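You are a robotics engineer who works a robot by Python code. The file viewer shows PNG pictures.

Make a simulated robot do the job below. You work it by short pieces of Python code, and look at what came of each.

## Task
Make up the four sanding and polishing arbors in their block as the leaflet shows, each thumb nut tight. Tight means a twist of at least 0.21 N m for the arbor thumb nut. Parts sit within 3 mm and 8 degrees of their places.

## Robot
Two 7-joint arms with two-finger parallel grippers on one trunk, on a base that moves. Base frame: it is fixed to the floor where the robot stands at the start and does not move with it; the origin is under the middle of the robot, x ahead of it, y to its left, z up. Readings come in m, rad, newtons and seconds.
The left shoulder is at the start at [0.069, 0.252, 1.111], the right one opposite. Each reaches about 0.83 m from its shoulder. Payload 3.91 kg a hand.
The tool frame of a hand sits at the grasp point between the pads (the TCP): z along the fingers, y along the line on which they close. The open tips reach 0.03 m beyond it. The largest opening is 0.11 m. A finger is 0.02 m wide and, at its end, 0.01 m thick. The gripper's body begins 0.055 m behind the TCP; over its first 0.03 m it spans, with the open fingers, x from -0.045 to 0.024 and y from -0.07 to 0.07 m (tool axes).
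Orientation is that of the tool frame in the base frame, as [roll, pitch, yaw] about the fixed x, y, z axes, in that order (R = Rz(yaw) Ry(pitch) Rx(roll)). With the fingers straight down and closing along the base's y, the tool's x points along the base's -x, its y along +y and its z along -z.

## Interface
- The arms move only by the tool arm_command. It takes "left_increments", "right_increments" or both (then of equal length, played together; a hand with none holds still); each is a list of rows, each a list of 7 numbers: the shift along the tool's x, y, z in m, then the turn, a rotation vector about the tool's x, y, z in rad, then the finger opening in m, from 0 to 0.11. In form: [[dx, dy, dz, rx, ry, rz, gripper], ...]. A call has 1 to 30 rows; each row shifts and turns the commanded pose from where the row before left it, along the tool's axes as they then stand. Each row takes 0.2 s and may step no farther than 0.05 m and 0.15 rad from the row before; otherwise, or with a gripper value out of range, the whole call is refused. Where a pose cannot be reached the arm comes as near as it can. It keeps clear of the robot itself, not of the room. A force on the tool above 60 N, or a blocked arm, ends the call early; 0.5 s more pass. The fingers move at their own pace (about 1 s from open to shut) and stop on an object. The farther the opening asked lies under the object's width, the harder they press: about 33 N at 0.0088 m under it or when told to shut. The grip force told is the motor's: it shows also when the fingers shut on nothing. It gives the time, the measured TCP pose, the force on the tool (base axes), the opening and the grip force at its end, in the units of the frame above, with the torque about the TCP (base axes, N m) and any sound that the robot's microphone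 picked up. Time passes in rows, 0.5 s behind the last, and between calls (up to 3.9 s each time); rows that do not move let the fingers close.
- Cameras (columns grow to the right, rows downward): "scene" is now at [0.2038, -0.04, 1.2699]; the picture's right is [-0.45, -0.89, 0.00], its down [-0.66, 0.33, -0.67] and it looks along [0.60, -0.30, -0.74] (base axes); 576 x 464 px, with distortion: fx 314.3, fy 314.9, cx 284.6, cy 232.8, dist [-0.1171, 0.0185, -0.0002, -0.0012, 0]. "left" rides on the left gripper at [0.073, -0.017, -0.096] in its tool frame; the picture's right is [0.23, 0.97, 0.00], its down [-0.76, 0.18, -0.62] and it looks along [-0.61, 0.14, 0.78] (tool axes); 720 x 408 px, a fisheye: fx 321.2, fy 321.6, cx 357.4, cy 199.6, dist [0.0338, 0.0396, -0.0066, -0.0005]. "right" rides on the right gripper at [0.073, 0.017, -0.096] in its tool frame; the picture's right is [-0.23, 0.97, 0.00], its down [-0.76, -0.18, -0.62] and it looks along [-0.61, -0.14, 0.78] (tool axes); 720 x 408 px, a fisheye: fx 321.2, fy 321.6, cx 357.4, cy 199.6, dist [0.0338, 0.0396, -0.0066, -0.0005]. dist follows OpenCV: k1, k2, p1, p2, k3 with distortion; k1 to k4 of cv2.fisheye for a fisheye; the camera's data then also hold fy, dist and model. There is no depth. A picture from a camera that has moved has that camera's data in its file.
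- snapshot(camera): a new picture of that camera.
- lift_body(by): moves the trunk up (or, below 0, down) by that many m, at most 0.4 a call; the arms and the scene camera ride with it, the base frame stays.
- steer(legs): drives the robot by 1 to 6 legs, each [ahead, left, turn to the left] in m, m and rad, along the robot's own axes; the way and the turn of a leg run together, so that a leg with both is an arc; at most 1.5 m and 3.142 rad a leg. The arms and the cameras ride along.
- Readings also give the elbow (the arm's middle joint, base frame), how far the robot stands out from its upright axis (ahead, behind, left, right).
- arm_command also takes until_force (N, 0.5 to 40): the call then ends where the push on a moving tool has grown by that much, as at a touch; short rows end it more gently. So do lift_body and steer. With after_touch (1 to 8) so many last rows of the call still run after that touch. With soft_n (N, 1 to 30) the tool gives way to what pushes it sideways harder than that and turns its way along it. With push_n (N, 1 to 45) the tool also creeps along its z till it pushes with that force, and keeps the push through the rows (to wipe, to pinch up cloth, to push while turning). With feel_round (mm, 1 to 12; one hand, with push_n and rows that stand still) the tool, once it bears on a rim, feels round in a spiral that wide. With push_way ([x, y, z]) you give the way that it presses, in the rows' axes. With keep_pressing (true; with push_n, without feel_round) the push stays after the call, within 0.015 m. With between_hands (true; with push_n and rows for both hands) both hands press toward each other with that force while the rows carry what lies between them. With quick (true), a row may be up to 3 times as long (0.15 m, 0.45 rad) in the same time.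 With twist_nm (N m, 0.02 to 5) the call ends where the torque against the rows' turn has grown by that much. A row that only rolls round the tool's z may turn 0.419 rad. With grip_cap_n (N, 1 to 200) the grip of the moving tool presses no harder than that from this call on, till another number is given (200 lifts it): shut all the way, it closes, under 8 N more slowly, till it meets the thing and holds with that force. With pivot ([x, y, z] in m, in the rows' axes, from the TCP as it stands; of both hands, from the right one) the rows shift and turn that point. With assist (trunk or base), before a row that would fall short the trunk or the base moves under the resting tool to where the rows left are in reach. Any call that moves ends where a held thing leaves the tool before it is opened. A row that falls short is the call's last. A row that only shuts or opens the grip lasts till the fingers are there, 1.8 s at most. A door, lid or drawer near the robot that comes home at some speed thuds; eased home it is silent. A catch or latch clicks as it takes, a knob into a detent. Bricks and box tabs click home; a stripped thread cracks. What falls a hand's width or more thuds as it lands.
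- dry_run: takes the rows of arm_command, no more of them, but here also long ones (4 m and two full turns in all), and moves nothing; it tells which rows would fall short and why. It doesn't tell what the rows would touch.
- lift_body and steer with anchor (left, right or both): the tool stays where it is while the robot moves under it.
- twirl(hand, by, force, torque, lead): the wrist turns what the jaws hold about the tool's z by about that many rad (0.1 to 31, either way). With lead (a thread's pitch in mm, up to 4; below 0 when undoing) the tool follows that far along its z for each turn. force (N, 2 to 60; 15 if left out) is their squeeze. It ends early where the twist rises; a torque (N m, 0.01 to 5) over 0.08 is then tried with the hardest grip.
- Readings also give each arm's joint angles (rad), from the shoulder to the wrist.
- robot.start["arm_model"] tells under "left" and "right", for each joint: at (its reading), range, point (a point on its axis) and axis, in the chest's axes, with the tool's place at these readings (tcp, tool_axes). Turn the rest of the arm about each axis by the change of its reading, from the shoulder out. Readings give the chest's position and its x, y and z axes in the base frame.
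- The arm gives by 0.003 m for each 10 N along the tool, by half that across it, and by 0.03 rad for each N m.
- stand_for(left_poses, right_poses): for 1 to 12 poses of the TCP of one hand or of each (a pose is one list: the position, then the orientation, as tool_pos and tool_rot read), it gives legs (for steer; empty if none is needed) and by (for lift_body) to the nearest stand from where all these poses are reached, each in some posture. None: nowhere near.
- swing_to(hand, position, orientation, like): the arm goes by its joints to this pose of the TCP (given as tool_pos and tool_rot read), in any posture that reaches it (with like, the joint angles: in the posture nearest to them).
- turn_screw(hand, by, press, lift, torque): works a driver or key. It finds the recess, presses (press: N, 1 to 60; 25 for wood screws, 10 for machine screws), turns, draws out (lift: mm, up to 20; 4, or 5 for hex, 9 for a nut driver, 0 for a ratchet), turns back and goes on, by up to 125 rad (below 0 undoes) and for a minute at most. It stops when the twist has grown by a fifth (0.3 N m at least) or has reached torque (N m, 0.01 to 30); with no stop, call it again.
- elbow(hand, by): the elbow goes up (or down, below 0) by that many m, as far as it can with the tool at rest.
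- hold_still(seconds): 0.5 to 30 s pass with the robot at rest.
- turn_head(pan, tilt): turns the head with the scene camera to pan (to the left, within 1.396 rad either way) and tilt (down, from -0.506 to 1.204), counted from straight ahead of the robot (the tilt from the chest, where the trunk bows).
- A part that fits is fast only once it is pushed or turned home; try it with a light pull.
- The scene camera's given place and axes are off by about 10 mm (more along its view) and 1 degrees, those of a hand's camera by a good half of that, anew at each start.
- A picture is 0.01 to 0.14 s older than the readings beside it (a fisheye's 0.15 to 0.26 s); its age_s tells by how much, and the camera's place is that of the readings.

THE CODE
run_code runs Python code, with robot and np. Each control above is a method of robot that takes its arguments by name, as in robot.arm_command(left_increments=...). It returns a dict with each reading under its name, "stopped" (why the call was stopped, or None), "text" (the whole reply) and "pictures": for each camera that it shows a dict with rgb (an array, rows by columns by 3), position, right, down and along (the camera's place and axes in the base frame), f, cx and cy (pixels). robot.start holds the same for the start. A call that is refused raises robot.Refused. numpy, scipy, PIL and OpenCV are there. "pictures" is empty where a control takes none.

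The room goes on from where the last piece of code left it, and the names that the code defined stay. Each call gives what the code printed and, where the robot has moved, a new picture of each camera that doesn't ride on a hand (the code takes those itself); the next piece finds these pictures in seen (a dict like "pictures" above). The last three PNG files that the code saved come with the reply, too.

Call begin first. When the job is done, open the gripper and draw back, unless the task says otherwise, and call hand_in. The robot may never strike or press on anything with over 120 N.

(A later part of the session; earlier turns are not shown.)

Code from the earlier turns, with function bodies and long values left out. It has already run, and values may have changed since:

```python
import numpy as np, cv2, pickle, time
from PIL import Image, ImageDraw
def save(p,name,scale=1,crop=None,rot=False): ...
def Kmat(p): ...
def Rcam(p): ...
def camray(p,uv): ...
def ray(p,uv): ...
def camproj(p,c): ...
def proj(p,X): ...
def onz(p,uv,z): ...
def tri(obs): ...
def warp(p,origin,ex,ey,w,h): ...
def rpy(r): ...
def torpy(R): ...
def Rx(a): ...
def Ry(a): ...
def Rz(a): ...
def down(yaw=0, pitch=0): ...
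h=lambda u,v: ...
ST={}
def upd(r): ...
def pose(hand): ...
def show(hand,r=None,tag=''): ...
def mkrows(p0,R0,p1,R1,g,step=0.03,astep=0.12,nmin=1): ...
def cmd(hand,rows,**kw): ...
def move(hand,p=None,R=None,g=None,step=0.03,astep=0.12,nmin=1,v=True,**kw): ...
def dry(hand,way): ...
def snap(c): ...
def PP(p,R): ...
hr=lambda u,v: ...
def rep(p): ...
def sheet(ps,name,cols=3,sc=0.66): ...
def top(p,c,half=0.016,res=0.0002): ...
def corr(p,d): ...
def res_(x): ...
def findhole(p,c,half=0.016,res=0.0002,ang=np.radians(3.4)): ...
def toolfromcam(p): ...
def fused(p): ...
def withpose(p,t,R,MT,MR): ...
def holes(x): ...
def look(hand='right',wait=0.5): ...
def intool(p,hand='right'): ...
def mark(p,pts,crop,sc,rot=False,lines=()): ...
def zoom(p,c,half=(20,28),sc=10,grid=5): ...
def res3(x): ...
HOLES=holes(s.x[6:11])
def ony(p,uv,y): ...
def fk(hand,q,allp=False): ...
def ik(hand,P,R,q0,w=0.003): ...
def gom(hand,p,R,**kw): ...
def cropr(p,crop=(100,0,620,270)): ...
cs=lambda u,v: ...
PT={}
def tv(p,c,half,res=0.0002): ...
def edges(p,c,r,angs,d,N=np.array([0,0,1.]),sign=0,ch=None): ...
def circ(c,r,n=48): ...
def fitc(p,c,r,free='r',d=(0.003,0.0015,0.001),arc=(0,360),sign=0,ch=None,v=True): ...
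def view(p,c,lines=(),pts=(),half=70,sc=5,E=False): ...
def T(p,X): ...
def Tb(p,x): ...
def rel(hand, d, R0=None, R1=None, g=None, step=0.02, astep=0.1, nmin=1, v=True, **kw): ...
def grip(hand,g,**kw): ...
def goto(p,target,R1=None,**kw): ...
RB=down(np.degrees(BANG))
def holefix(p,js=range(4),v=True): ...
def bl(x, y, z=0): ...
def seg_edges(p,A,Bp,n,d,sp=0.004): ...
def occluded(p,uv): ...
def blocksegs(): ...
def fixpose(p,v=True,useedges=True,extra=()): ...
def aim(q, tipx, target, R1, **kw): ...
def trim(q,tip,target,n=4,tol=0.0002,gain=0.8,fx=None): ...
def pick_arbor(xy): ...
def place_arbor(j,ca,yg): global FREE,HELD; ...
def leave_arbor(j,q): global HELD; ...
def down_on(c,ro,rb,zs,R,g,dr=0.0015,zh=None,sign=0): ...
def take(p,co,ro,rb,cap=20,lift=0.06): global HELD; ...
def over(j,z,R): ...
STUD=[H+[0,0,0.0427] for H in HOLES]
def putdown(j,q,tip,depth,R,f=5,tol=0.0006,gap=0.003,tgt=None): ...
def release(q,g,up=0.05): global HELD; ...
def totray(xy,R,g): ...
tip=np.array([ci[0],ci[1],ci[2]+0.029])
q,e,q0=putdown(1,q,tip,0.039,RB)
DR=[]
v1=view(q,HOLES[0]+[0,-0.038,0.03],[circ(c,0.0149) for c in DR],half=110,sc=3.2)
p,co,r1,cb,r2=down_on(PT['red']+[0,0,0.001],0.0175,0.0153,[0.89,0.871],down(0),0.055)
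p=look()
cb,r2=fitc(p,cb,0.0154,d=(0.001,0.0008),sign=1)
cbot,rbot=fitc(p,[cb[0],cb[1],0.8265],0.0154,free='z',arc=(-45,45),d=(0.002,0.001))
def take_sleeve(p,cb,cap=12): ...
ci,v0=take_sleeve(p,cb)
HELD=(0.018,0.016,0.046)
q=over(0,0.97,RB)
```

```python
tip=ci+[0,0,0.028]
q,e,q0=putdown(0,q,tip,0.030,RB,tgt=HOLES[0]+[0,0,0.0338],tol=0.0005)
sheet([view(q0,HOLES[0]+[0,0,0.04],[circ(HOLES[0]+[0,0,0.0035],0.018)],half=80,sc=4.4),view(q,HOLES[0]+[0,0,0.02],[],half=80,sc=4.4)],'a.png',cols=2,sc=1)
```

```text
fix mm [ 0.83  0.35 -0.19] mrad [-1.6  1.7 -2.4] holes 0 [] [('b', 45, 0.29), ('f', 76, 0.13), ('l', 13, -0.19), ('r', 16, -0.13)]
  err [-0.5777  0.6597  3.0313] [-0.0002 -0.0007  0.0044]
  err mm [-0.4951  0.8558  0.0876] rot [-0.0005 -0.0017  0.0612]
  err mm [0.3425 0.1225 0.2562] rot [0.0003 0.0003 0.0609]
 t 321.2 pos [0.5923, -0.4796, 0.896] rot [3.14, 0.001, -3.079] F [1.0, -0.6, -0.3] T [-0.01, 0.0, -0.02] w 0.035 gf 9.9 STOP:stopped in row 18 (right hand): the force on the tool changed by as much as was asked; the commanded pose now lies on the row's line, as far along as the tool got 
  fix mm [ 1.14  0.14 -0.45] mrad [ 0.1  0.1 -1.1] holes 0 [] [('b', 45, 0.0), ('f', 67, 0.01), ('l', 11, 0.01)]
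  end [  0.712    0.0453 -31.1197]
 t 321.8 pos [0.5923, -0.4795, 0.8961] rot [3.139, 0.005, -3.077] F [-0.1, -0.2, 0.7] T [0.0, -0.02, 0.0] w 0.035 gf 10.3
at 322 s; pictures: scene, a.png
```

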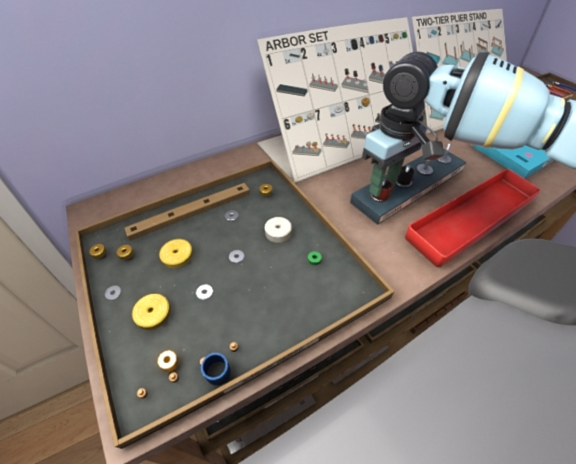

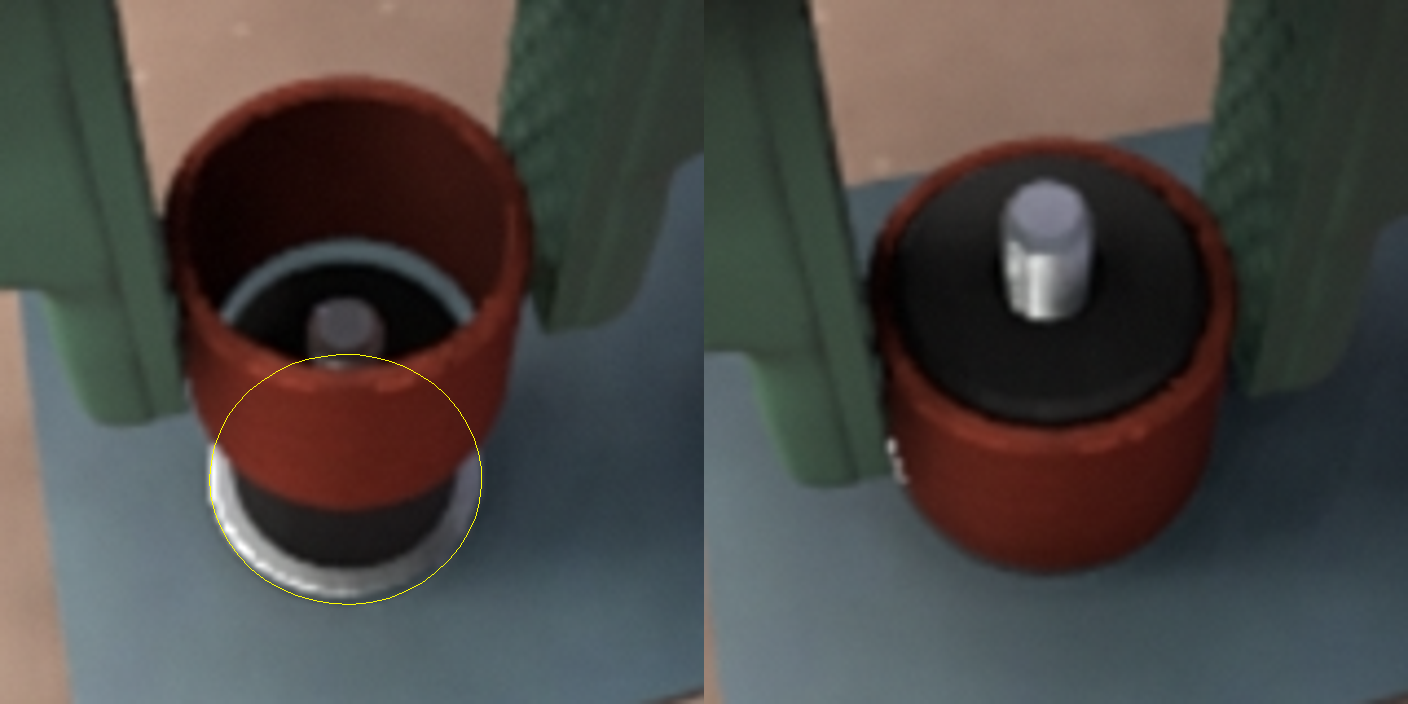

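```python
release(q,0.055)
totray(PT['blue'],down(0),0.055)
def down_sleeve(c,R):
    c=np.array([c[0],c[1],0.8538]); gom('right',[c[0],c[1],0.915],R,v=False)
    for z in (0.89,0.872,None):
        p=look(); c,r=fitc(p,c,0.0154,d=(0.002,0.001,0.0008),sign=1); print('  tool',T(p,c)*1e3); assert abs(r-0.0154)<0.0005
        if z: goto(p,[c[0],c[1],z],R if z>0.88 else None,step=0.006,v=False)
    return p,c
p,cb=down_sleeve(PT['blue'],down(0))
v1=view(p,cb,[circ(cb,0.0154)],half=80,sc=4.4)
ci,v0=take_sleeve(p,cb)
HELD=(0.018,0.016,0.046)
q=over(1,0.97,RB)
sheet([v1,v0],'a.png',cols=2,sc=1)
```

```text
grip t 322.4 pos [0.5923, -0.4796, 0.8961] rot [3.14, 0.004, -3.077] F [-0.3, 0.5, 0.0] T [0.03, -0.02, 0.0] w 0.0549 gf 0.0  
  circle [ 0.4618 -0.0542  0.8538] r 0.0154 inl 90 / 90 rms 0.12 mm
  tool [ 0.0075  1.2152 62.077 ]
  circle [ 0.4617 -0.0538  0.8538] r 0.0153 inl 87 / 90 rms 0.12 mm
  tool [ 0.8185 -0.4827 36.0038]
  circle [ 0.4623 -0.0538  0.8538] r 0.0153 inl 89 / 90 rms 0.10 mm
  tool [ 0.4627 -0.2369 18.3283]
grip t 333.2 pos [0.4624, -0.0537, 0.8723] rot [3.139, 0.009, 3.14] F [0.1, -0.1, 0.8] T [0.02, 0.0, 0.01] w 0.0418 gf 0.0  
grip t 334.5 pos [0.4624, -0.0537, 0.8723] rot [3.139, 0.009, 3.14] F [0.3, 0.0, 0.3] T [-0.01, 0.01, 0.02] w 0.0346 gf 10.0  
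 t 336.8 pos [0.4623, -0.0541, 0.9322] rot [3.139, 0.009, 3.14] F [-0.5, -0.3, 0.4] T [0.02, -0.02, 0.0] w 0.0346 gf 9.6  
  circle [0.0004 0.     0.0183] r 0.0152 inl 63 / 90 rms 0.11 mm
  fix mm [-0.4  -0.1   0.43] mrad [0.3 0.3 5. ] holes 0 [] [('b', 43, 0.04), ('f', 73, 0.14), ('l', 18, -0.02), ('r', 16, -0.05)]
at 343 s; pictures: scene, a.png
```

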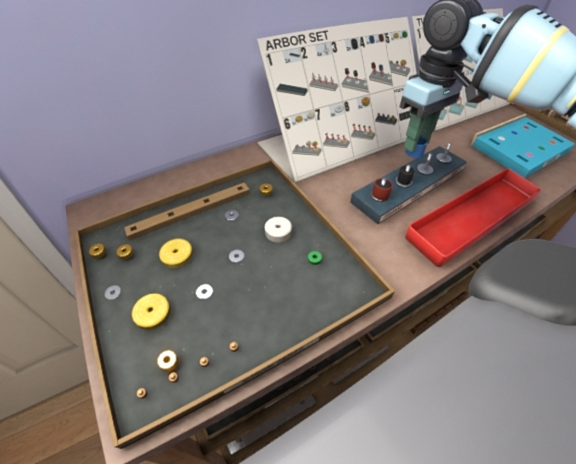

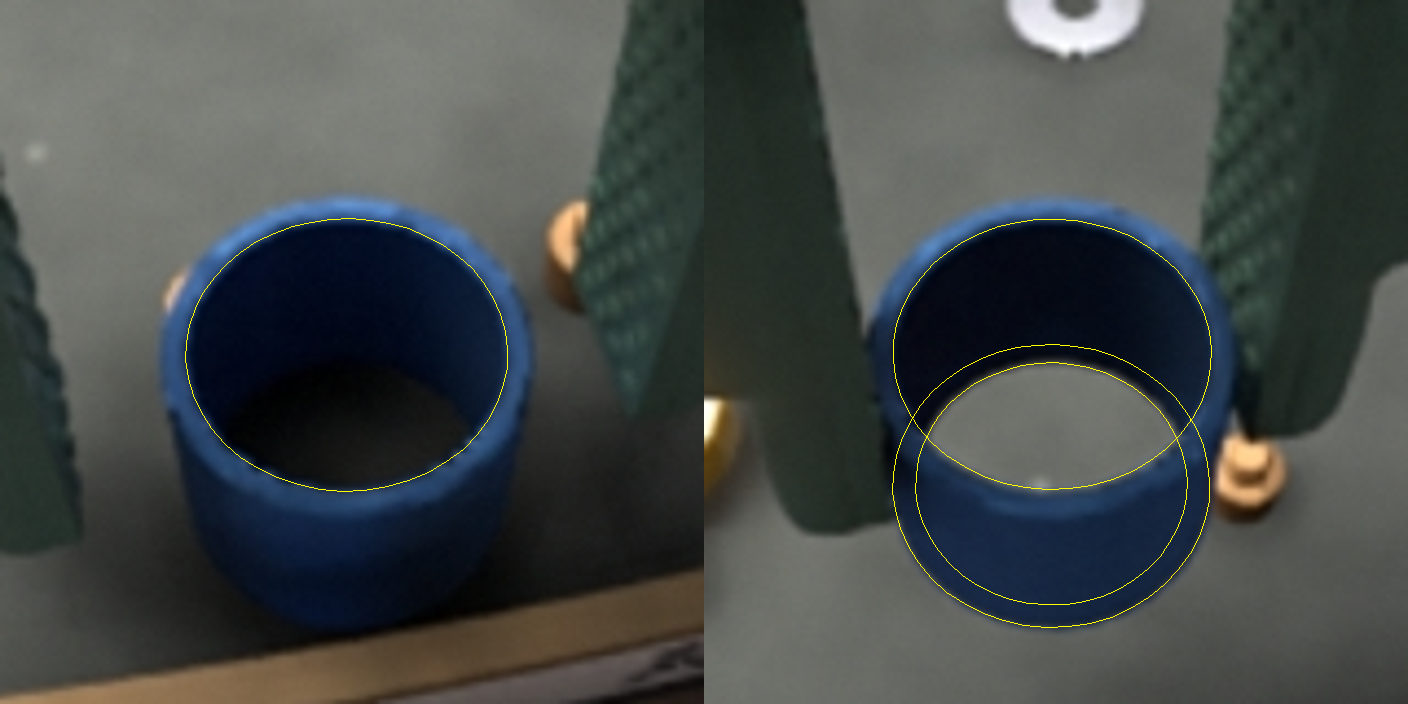

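```python
tip=ci+[0,0,0.028]
q,e,q0=putdown(1,q,tip,0.030,RB,tgt=HOLES[1]+[0,0,0.0338],tol=0.0005)
sheet([view(q0,HOLES[1]+[0,0,0.04],[circ(HOLES[1]+[0,0,0.0035],0.018)],half=80,sc=4.4),view(q,HOLES[1]+[0,0,0.02],[],half=80,sc=4.4)],'a.png',cols=2,sc=1)
```

```text
fix mm [ 0.14  0.44 -0.03] mrad [0.9 0.9 3.4] holes 0 [] [('b', 41, 0.13), ('f', 76, 0.4), ('l', 18, -0.12), ('r', 18, -0.04)]
  err [-0.0655 -0.2726  2.7702] [-0.003  -0.0024  0.0051]
 t 347.0 pos [0.5989, -0.5544, 0.9265] rot [-3.137, 0.004, -3.083] F [-0.1, -0.2, 0.0] T [0.02, -0.02, -0.01] w 0.0346 gf 10.3 STOP:stopped in row 4 (right hand): the force on the tool changed by as much as was asked; the commanded pose now lies on the row's line, as far along as the tool got 
  fix mm [-0.44  0.86 -0.21] mrad [1.3 0.7 2.7] holes 0 [] [('b', 41, 0.11), ('f', 75, 0.28), ('l', 18, -0.08), ('r', 18, -0.03)]
  end [ 0.0696 -0.0456 -1.3011]
 t 347.5 pos [0.599, -0.5544, 0.9263] rot [-3.137, 0.004, -3.083] F [0.2, 0.1, 0.4] T [-0.03, 0.03, -0.01] w 0.0346 gf 9.7
at 348 s; pictures: scene, a.png
```

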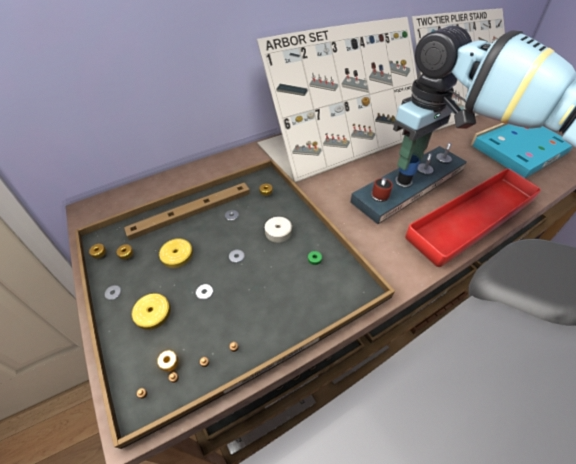

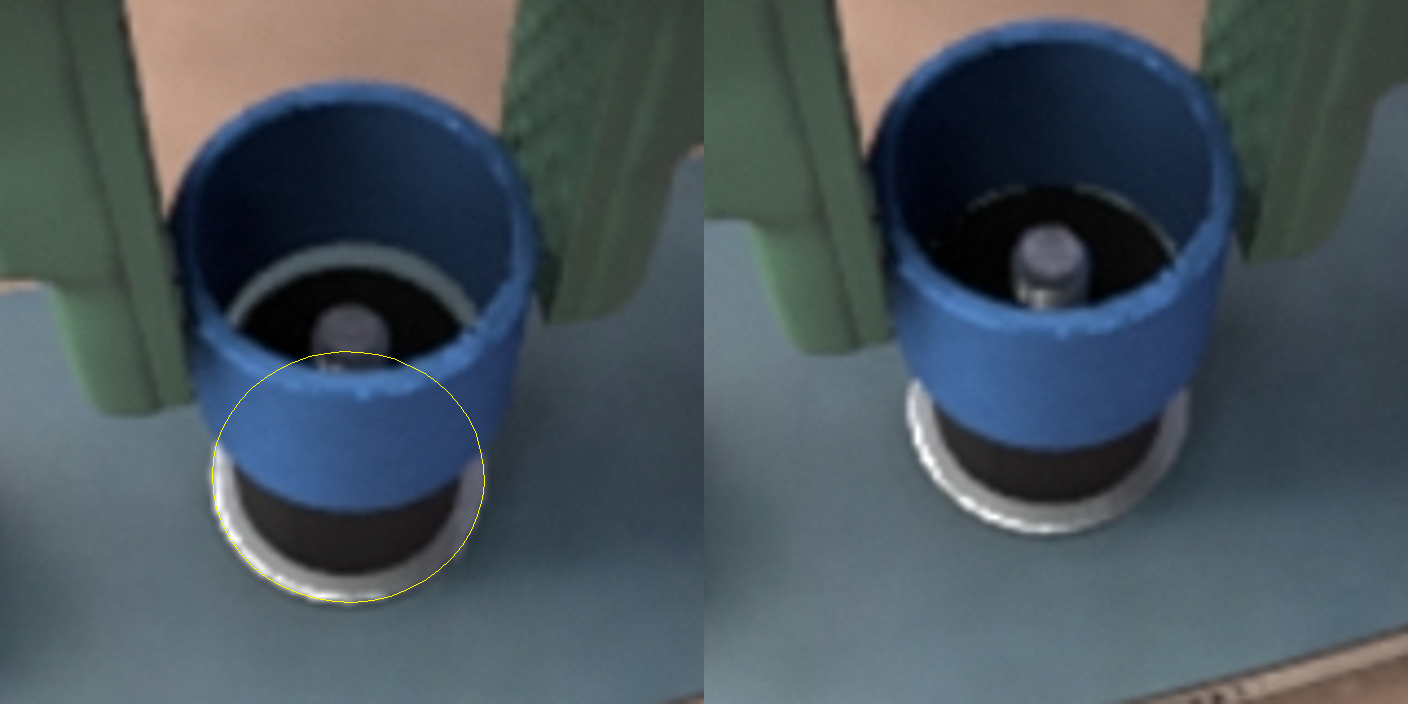

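```python
rel('right',[-0.0005,0,0.0003],q['T'][1])
r=rel('right',[0,0,-0.006],q['T'][1],step=0.001,until_force=5)
q=fixpose(look()); tg=HOLES[1]+[0,0,0.0338]; print((Tb(q,tip)-tg)*1e3); show('right')
Image.fromarray(view(q,HOLES[1]+[0,0,0.04],[],half=70,sc=6)).save('a.png')
```

```text
t 347.8 pos [0.5989, -0.5544, 0.9263] rot [-3.137, 0.004, -3.083] F [-0.8, 1.6, -0.3] T [0.0, 0.03, -0.01] w 0.0346 gf 9.2  
 t 349.4 pos [0.5975, -0.5541, 0.9208] rot [-3.137, 0.004, -3.083] F [-0.1, -0.1, -0.7] T [-0.01, -0.03, -0.01] w 0.0346 gf 9.3  
  fix mm [ 0.19 -0.48 -0.11] mrad [0.8 1.  3.8] holes 0 [] [('b', 41, 0.1), ('f', 74, 0.33), ('l', 18, -0.17), ('r', 18, -0.05)]
[-0.1308 -0.7393 -6.5482]
 t 349.9 pos [0.5974, -0.5541, 0.9208] rot [-3.137, 0.004, -3.083] F [-1.1, -0.6, -0.1] T [0.01, 0.03, 0.0] w 0.0346 gf 9.6
at 350 s; pictures: scene, a.png
```

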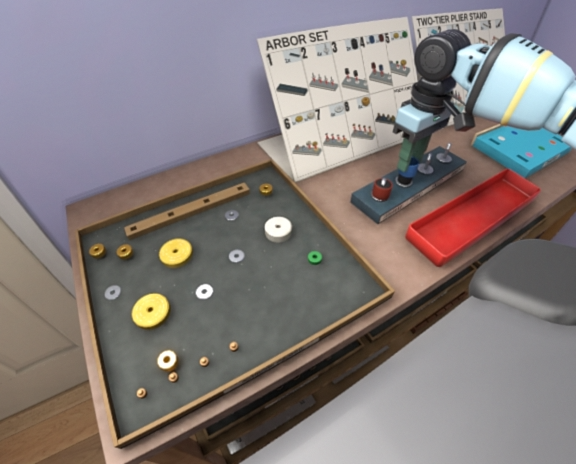

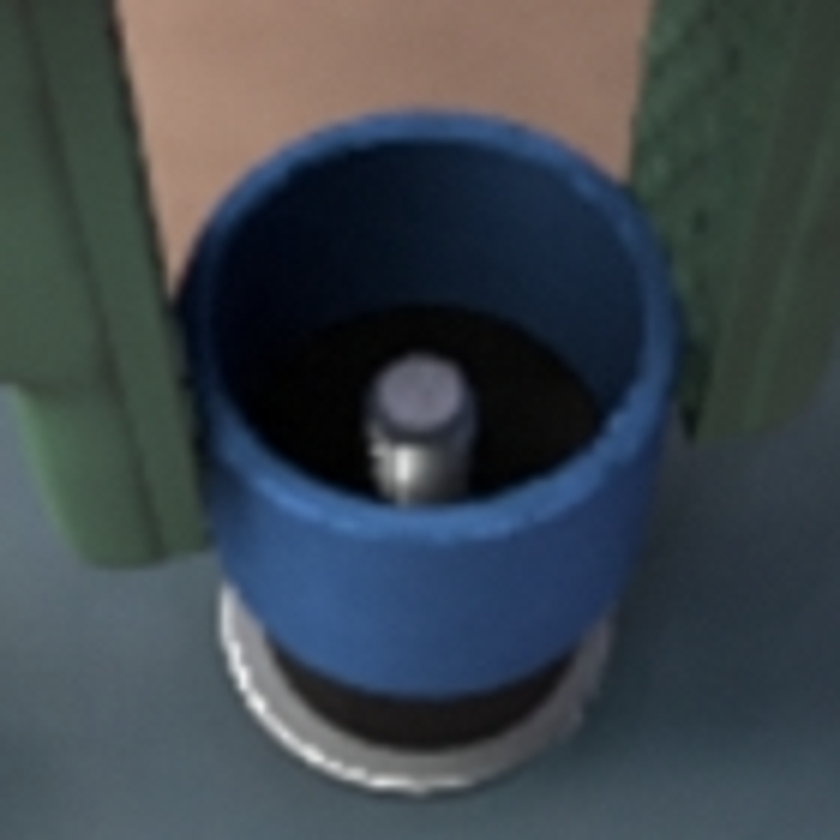

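```python
r=rel('right',[0,0,-0.028],q['T'][1],step=0.002,until_force=5)
q=fixpose(look()); e=(Tb(q,tip)-tg); print(e*1e3); show('right')
v0=view(q,HOLES[1]+[0,0,0.02],[],half=80,sc=4.4)
if e[2]<-0.0295:
    release(q,0.055)
    totray(PT['green'],down(0),0.05)
    p,co,r1,cb,r2=down_on([0.5488,-0.2815,0.836],0.012,0.0045,[0.878,0.859],down(0),0.05)
    sheet([v0,view(p,co,[circ(co,r1),circ(cb,r2),circ([co[0],co[1],0.826],r1)],half=80,sc=4.4)],'a.png',cols=2,sc=1)
else: Image.fromarray(v0).save('a.png')
```

```text
t 353.3 pos [0.5984, -0.5544, 0.8974] rot [-3.137, 0.004, -3.083] F [0.0, -0.4, -0.7] T [0.0, 0.06, 0.0] w 0.0345 gf 10.2 STOP:stopped in row 14 (right hand): the force on the tool changed by as much as was asked; the commanded pose now lies on the row's line, as far along as the tool got 
  fix mm [-0.2  -0.77  0.63] mrad [0.5 1.  2.7] holes 0 [] [('b', 41, 0.08), ('f', 65, 0.4), ('l', 18, -0.31), ('r', 18, -0.01)]
[ -0.2279  -0.4677 -29.2867]
 t 353.8 pos [0.5985, -0.5544, 0.8974] rot [-3.137, 0.004, -3.083] F [0.4, -0.2, -0.7] T [-0.05, 0.01, -0.01] w 0.0345 gf 9.7
at 354 s; pictures: scene, a.png
```

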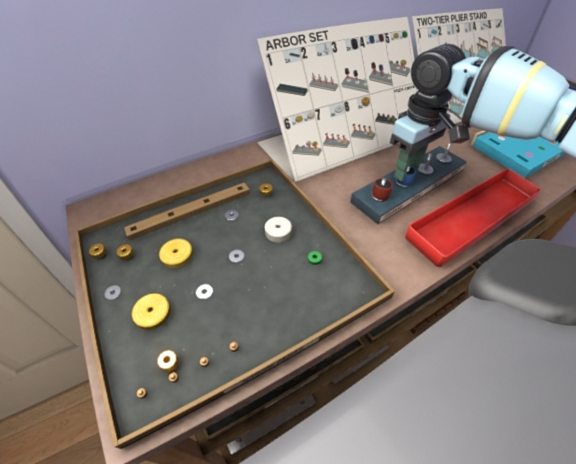

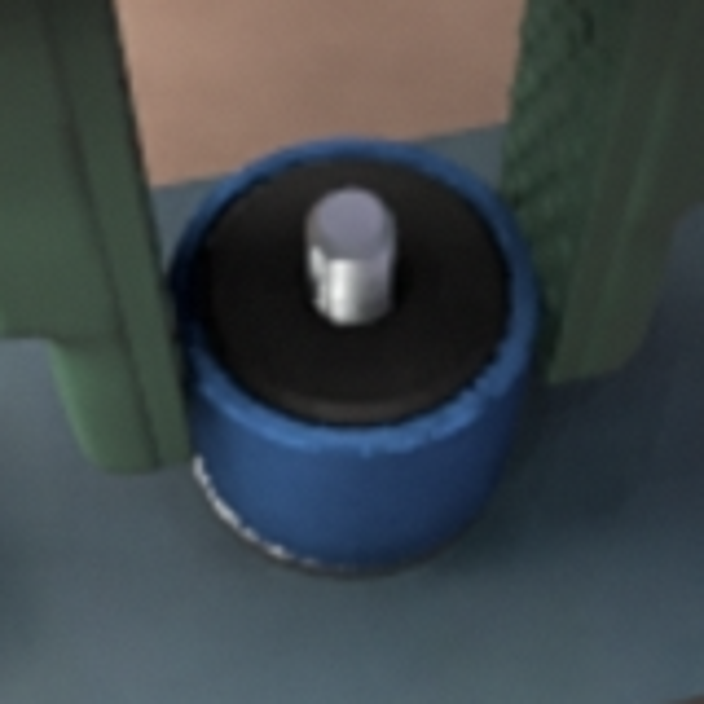

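```python
release(q,0.055)
totray(PT['green'],down(0),0.05)
p,co,r1,cb,r2=down_on([0.5488,-0.2815,0.836],0.012,0.0045,[0.878,0.859],down(0),0.05)
Image.fromarray(view(p,co,[circ(co,r1),circ(cb,r2),circ([co[0],co[1],0.826],r1)],half=70,sc=6)).save('a.png')
```

```text
grip t 354.3 pos [0.5986, -0.5544, 0.8974] rot [-3.137, 0.004, -3.083] F [0.1, 0.0, -0.6] T [0.0, -0.01, 0.02] w 0.0545 gf 0.1  
  outer [ 0.5496 -0.2818  0.836 ] 0.0116 bore [ 0.5495 -0.2818  0.836 ] 0.0045 tool [ 0.1947  0.9087 59.7134] [ 0.2618  0.9432 59.7135] F [0.3, -0.5, 1.0]
  outer [ 0.5488 -0.2823  0.836 ] 0.0117 bore [ 0.5489 -0.2823  0.836 ] 0.0045 tool [-0.4351 -0.2418 42.0375] [-0.5548 -0.1981 42.0368] F [-0.4, -0.1, 0.5]
  outer [ 0.5485 -0.2811  0.836 ] 0.0117 bore [ 0.5486 -0.2812  0.836 ] 0.0047 tool [-0.6111  0.8139 22.6422] [-0.7522  0.7171 22.6418] F [0.1, 1.5, 0.2]
at 363 s; pictures: scene, a.png
```

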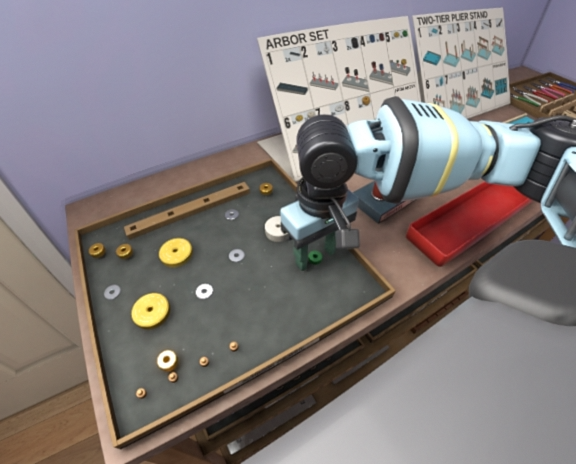

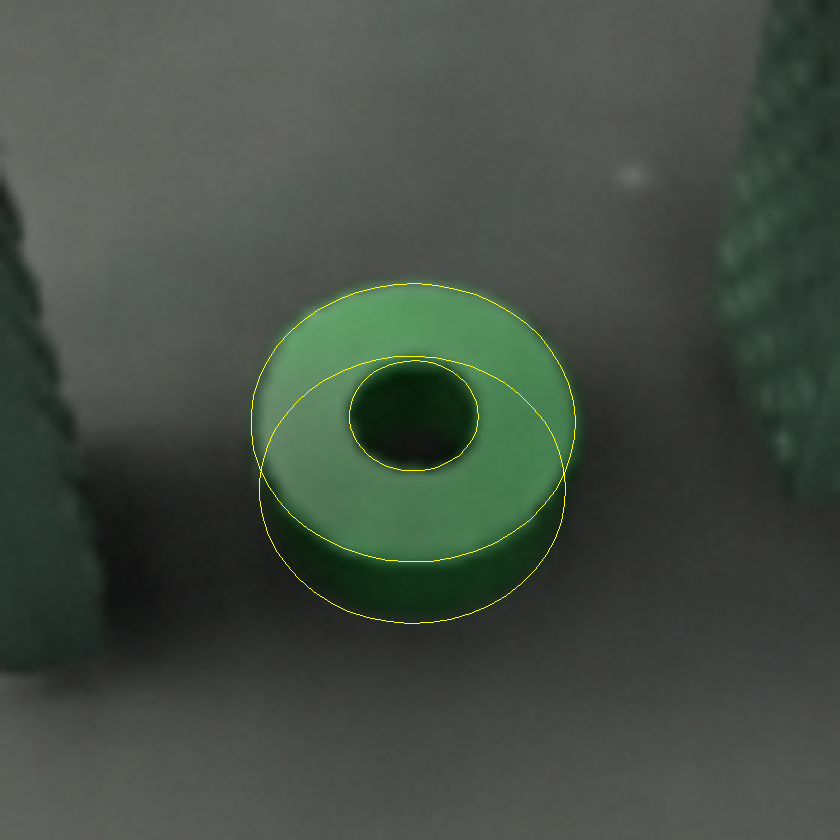

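```python
p2,ci,cb,v0=take(p,co,0.0117,0.0046,cap=15)
HELD=(0.012,0.021,0.034)
q=over(2,0.96,RB)
tip=(ci+cb)/2+[0,0,0.010]
q,e,q0=putdown(2,q,tip,0.039,RB,tol=0.0005)
sheet([v0,view(q0,HOLES[2]+[0,0,0.04],[circ(HOLES[2]+[0,0,0.0035],0.018)],half=80,sc=4.4),view(q,HOLES[2]+[0,0,0.02],[],half=80,sc=4.4)],'a.png',cols=3,sc=0.7)
```

```text
grip t 364.7 pos [0.5484, -0.2822, 0.8584] rot [-3.137, -0.004, 3.131] F [0.5, 0.1, -0.7] T [0.0, -0.01, 0.01] w 0.0309 gf 0.1  
grip t 365.6 pos [0.5483, -0.2822, 0.8584] rot [-3.137, -0.004, 3.131] F [-0.3, 0.7, 0.9] T [0.02, 0.02, -0.02] w 0.0226 gf 12.8  
 t 368.0 pos [0.5469, -0.2821, 0.9178] rot [-3.137, -0.004, 3.131] F [0.7, -0.3, 0.1] T [0.04, 0.03, -0.04] w 0.0223 gf 16.1  
  circle [-0.0007 -0.      0.0226] r 0.0047 inl 69 / 90 rms 0.15 mm
  circle [-0.0006  0.0006  0.0226] r 0.0117 inl 37 / 53 rms 0.15 mm
  fix mm [-0.26  0.19  0.24] mrad [ 0.2 -0.3  1.8] holes 0 [] [('b', 49, -0.06), ('f', 55, -0.05), ('l', 17, 0.15), ('r', 12, -0.01)]
  fix mm [ 0.16  1.07 -0.24] mrad [ 0.8 -0.3  2.2] holes 0 [] [('b', 47, -0.03), ('f', 71, -0.04), ('l', 12, 0.08), ('r', 18, 0.04)]
  err [-0.2022 -0.4861  3.0737] [-0.0033  0.0005  0.0052]
  err mm [-0.2304 -0.6015  0.1374] rot [-0.0033  0.0007  0.0618]
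  err mm [ 0.6616  0.0206 -1.0923] rot [-0.0023  0.0017  0.0636]
  err mm [-0.9754 -0.2373  0.0418] rot [-0.0027  0.0013  0.0619]
 t 384.2 pos [0.6011, -0.6294, 0.8851] rot [-3.138, -0.002, -3.082] F [0.2, 0.2, 0.5] T [0.01, 0.02, 0.02] w 0.0223 gf 16.4 STOP:stopped in row 23 (right hand): the force on the tool changed by as much as was asked; the commanded pose now lies on the row's line, as far along as the tool got 
  fix mm [ 1.14 -0.77 -0.12] mrad [1.9 0.  5.2] holes 0 [] [('b', 49, -0.02), ('f', 72, 0.1), ('l', 3, 0.06), ('r', 17, -0.02)]
  end [  0.3171  -0.1458 -38.6358]
 t 384.7 pos [0.6011, -0.6296, 0.8851] rot [-3.138, -0.002, -3.082] F [0.0, 0.8, 0.3] T [0.02, -0.02, 0.0] w 0.0223 gf 15.4
at 385 s; pictures: scene, a.png
```

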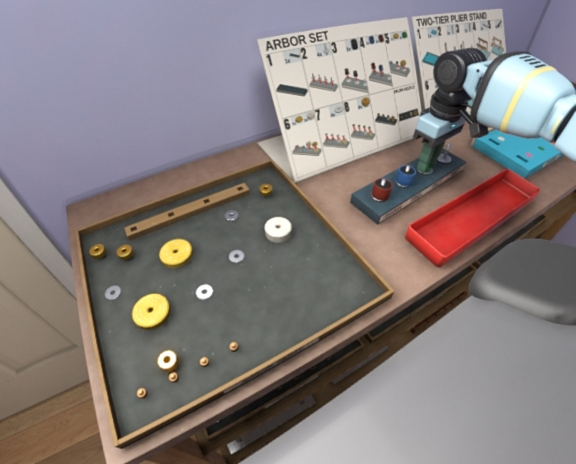

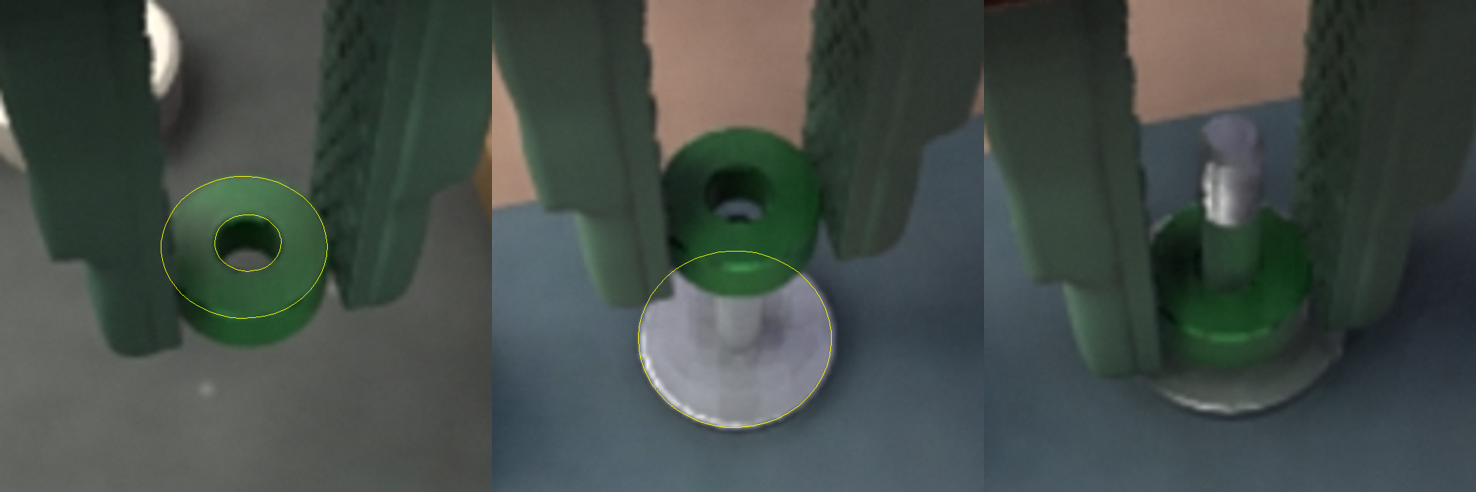

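```python
release(q,0.045,up=0.06)
gom('right',[0.58,-0.3,0.97],down(0),v=False,g=0.085)
r=upd(robot.steer(legs=[[0.05,-0.01,0]])); show('right'); print(ST['robot x, y, heading'])
totray(PT['y_far'],down(0),0.085)
p,co,r1,cb,r2=down_on([0.691,-0.0785,0.840],0.029,0.0045,[0.882,0.860],down(0),0.085)
Image.fromarray(view(p,co,[circ(co,r1),circ(cb,r2),circ([co[0],co[1],0.826],r1)],half=100,sc=4.5)).save('a.png')
```

```text
grip t 385.2 pos [0.6011, -0.6296, 0.8851] rot [-3.138, -0.002, -3.082] F [1.2, 0.2, 0.0] T [-0.02, -0.02, 0.02] w 0.0455 gf 0.1  
 t 390.7 pos [0.6315, -0.3082, 0.969] rot [-3.14, -0.001, 3.137] F [0.4, 0.0, 0.3] T [-0.01, 0.0, -0.03] w 0.0853 gf 0.1  
[0.1523, -0.0285, -0.009]
  outer [ 0.6906 -0.0783  0.84  ] 0.0287 bore [ 0.6907 -0.0783  0.84  ] 0.0042 tool [ 0.2118 -0.6522 58.4114] [ 0.1342 -0.6177 58.4116] F [0.1, 0.0, 0.7]
  outer [ 0.691  -0.0779  0.84  ] 0.0287 bore [ 0.6911 -0.078   0.84  ] 0.0043 tool [ 0.6357  0.211  42.3486] [ 0.509   0.1854 42.3483] F [0.3, -0.3, 1.2]
  outer [ 0.6903 -0.0777  0.84  ] 0.0286 bore [ 0.6903 -0.0778  0.84  ] 0.0043 tool [ 0.4289 -0.1525 20.1431] [ 0.4199 -0.2605 20.1435] F [0.7, -0.1, -0.1]
at 398 s; pictures: scene, a.png
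```

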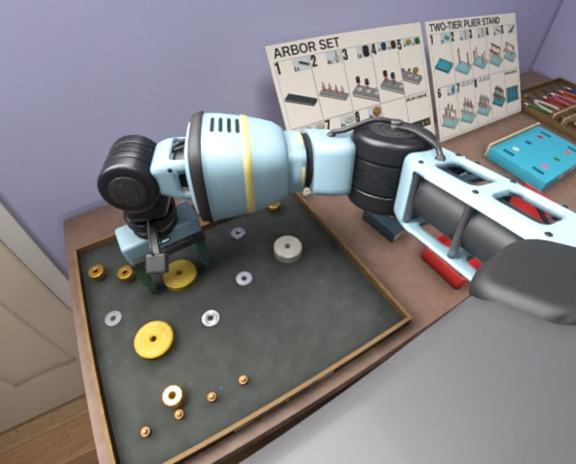

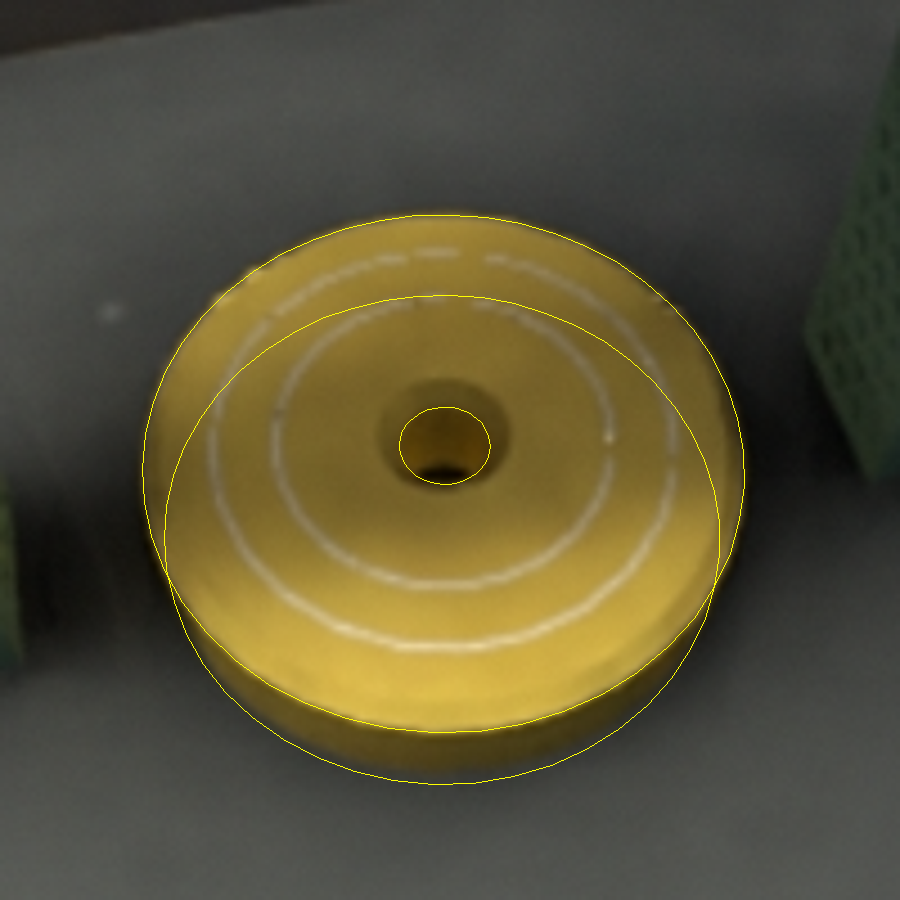

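```python
p2,ci,cb,v0=take(p,co,0.0287,0.0043,cap=15)
HELD=(0.029,0.018,0.036)
q=over(3,0.96,RB)
tip=np.array([ci[0],(ci[1]+cb[1])/2,ci[2]+0.0138])
q,e,q0=putdown(3,q,tip,0.039,RB,tol=0.0007)
sheet([v0,view(q0,HOLES[3]+[0,0,0.04],[circ(HOLES[3]+[0,0,0.0035],0.018)],half=80,sc=4.4),view(q,HOLES[3]+[0,0,0.02],[],half=80,sc=4.4)],'a.png',cols=3,sc=0.7)
```

```text
grip t 399.4 pos [0.6908, -0.0774, 0.8601] rot [-3.137, -0.003, -3.139] F [-0.2, -0.4, 0.0] T [0.0, -0.01, -0.01] w 0.0652 gf 0.1  
grip t 400.3 pos [0.6907, -0.0773, 0.8601] rot [-3.137, -0.001, -3.139] F [-0.1, -0.2, -0.2] T [-0.01, 0.0, 0.03] w 0.057 gf 12.1  
 t 402.7 pos [0.6913, -0.0775, 0.9191] rot [-3.137, -0.001, -3.139] F [0.5, -0.9, -0.1] T [0.01, 0.0, -0.01] w 0.0568 gf 16.0  
  circle [0.001  0.0003 0.0201] r 0.0047 inl 65 / 90 rms 0.12 mm
  circle [0.0004 0.0002 0.0201] r 0.0287 inl 51 / 53 rms 0.10 mm
  fix mm [-0.61  1.05  0.34] mrad [-0.1 -0.5 -2.2] holes 0 [] [('b', 49, -0.14), ('f', 40, -0.06), ('l', 9, 0.1), ('r', 10, 0.06)]
  fix mm [-0.92  0.71  0.03] mrad [0.1 0.  0.3] holes 0 [] [('b', 46, 0.0), ('f', 65, 0.0), ('r', 9, -0.0)]
  err [-0.0568  0.1753  2.7416] [ 0.0036  0.0035 -0.0005]
 t 414.3 pos [0.6057, -0.7068, 0.9219] rot [3.139, -0.003, -3.086] F [-1.9, -0.3, 0.0] T [-0.01, 0.0, 0.01] w 0.0568 gf 15.9 STOP:stopped in row 5 (right hand): the force on the tool changed by as much as was asked; the commanded pose now lies on the row's line, as far along as the tool got 
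  fix mm [0.71 0.52 1.06] mrad [ 0.3 -0.3  0.1] holes 0 [] [('b', 45, -0.05), ('f', 57, -0.02), ('r', 8, -0.01)]
  end [-0.3327  0.2526 -1.0639]
 t 414.9 pos [0.6056, -0.7069, 0.9219] rot [3.139, -0.003, -3.086] F [-0.2, 0.0, 0.5] T [-0.02, -0.04, -0.02] w 0.0568 gf 16.2
at 415 s; pictures: scene, a.png
```

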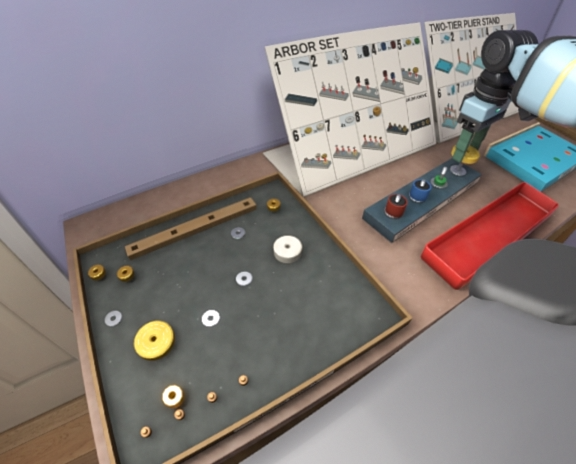

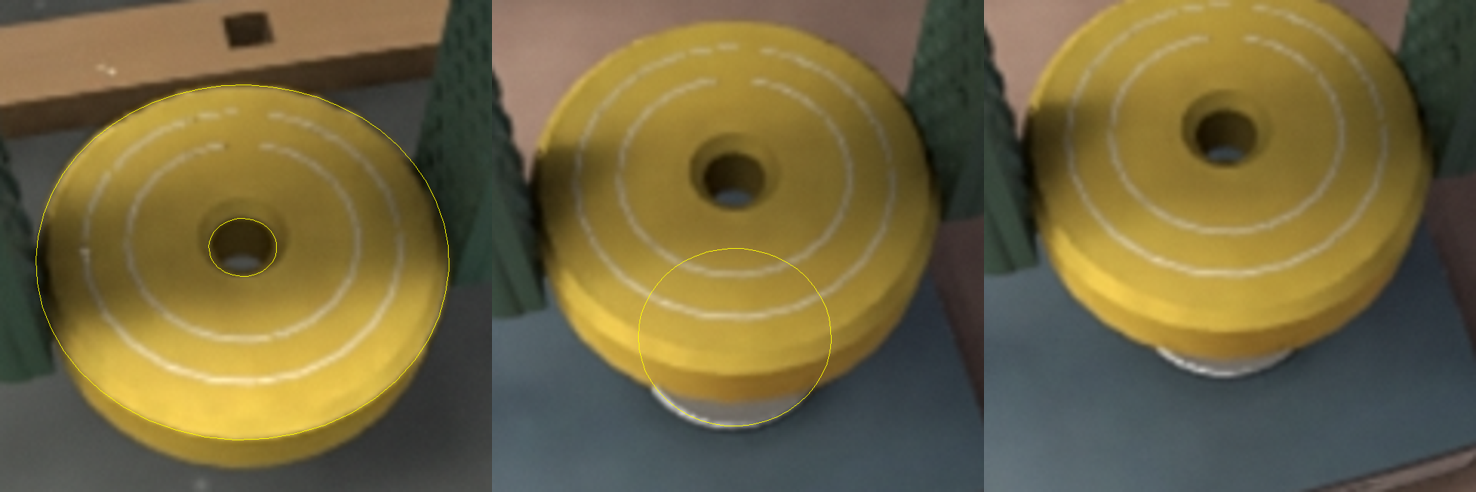

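```python
rel('right',[-0.0007,0,0.0003],q['T'][1])
r=rel('right',[0,0,-0.008],q['T'][1],step=0.001,until_force=5)
q=fixpose(look()); print((Tb(q,tip)-STUD[3])*1e3); show('right')
Image.fromarray(view(q,HOLES[3]+[0,0,0.04],[],half=80,sc=5)).save('a.png')
```

```text
t 415.1 pos [0.6056, -0.7069, 0.9219] rot [3.139, -0.003, -3.086] F [-0.3, 0.5, 0.6] T [-0.01, 0.01, 0.0] w 0.0568 gf 15.6  
 t 417.0 pos [0.6064, -0.7079, 0.9159] rot [3.137, -0.003, -3.085] F [-0.7, 0.7, 0.4] T [0.03, 0.01, 0.02] w 0.0568 gf 16.6  
  fix mm [-0.12  0.98  0.38] mrad [-0.  -0.1  1.2] holes 0 [] [('b', 43, -0.0), ('f', 60, -0.01), ('r', 5, -0.04)]
[-0.6329 -0.5733 -8.3921]
 t 417.5 pos [0.6064, -0.708, 0.9159] rot [3.137, -0.003, -3.086] F [-0.4, -0.3, -0.1] T [-0.01, -0.01, 0.0] w 0.0568 gf 15.8
at 418 s; pictures: scene, a.png
```

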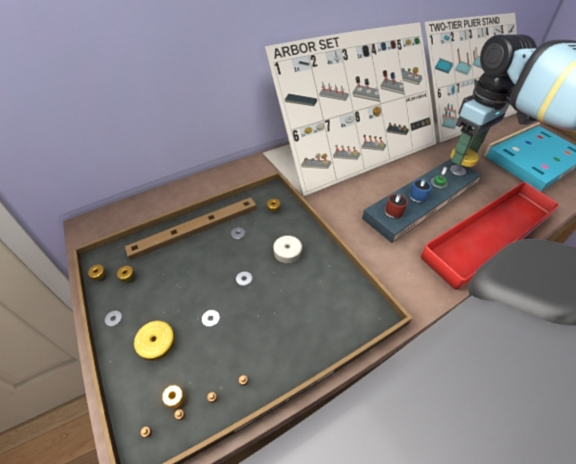

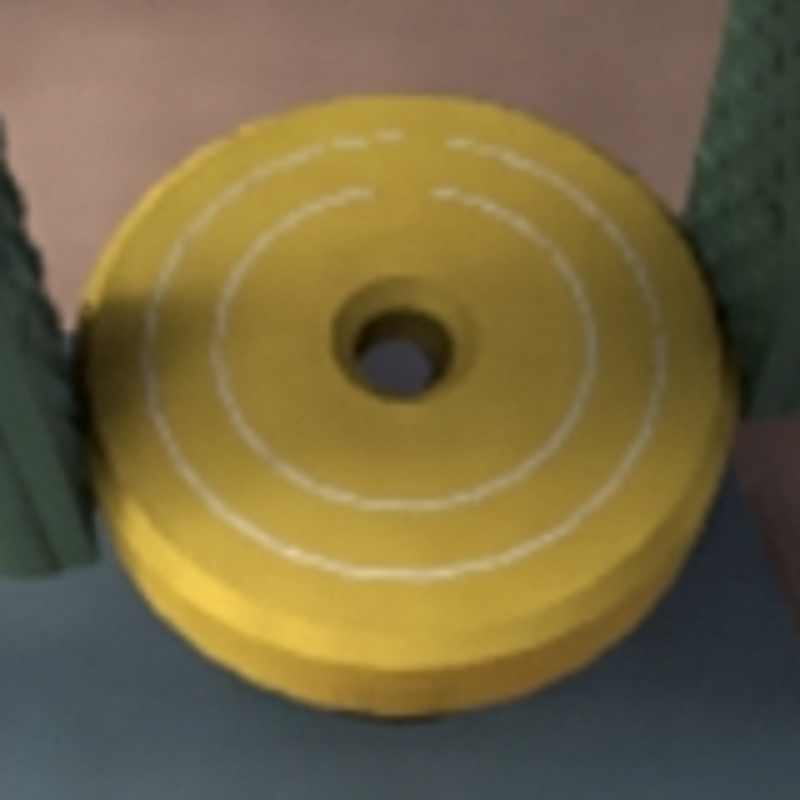

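```python
r=rel('right',[0,0,-0.035],q['T'][1],step=0.002,until_force=5)
q=fixpose(look()); e=(Tb(q,tip)-STUD[3]); print(e*1e3); show('right')
v0=view(q,HOLES[3]+[0,0,0.02],[],half=90,sc=4)
if e[2]<-0.0375:
    release(q,0.075,up=0.06)
    totray(PT['y_near'],down(0),0.085)
    p,co,r1,cb,r2=down_on([0.6005,-0.004,0.839],0.029,0.0045,[0.882,0.860],down(0),0.085)
    sheet([v0,view(p,co,[circ(co,r1),circ(cb,r2),circ([co[0],co[1],0.826],r1)],half=90,sc=4)],'a.png',cols=2,sc=1)
else: Image.fromarray(v0).save('a.png')
```

```text
t 421.6 pos [0.6052, -0.7074, 0.8852] rot [3.139, -0.003, -3.086] F [1.2, 0.1, -0.2] T [-0.05, -0.02, -0.01] w 0.0568 gf 15.9 STOP:stopped in row 18 (right hand): the force on the tool changed by as much as was asked; the commanded pose now lies on the row's line, as far along as the tool got 
  fix mm [0.65 1.3  0.64] mrad [-0.1 -0.2  1.2] holes 0 [] [('b', 39, -0.02), ('f', 45, -0.01), ('r', 7, 0.02)]
[ -0.853   -0.1173 -37.7178]
 t 422.1 pos [0.6052, -0.7074, 0.8851] rot [3.139, -0.003, -3.086] F [0.1, -0.5, 0.4] T [-0.06, 0.02, 0.02] w 0.0568 gf 16.4  
grip t 422.8 pos [0.6052, -0.7073, 0.8851] rot [3.139, -0.003, -3.086] F [0.4, 0.3, -0.2] T [-0.01, 0.0, 0.0] w 0.0746 gf 0.1  
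  outer [ 0.6012 -0.004   0.839 ] 0.0290 bore [ 0.6013 -0.0039  0.839 ] 0.0042 tool [ 2.5074  1.5806 61.2781] [ 2.4212  1.6316 61.2783] F [-0.2, -0.3, 0.7]
  outer [ 0.6005 -0.0039  0.839 ] 0.0289 bore [ 0.6006 -0.004   0.839 ] 0.0042 tool [-0.7996  0.6954 43.063 ] [-0.8998  0.5962 43.0628] F [0.3, -0.7, 0.0]
  outer [ 0.6005 -0.0035  0.839 ] 0.0286 bore [ 0.6005 -0.0035  0.839 ] 0.0042 tool [ 1.7562  0.0119 19.0041] [ 1.7302 -0.0529 19.0039] F [-0.9, 0.5, 1.0]
at 435 s; pictures: scene, a.png
```

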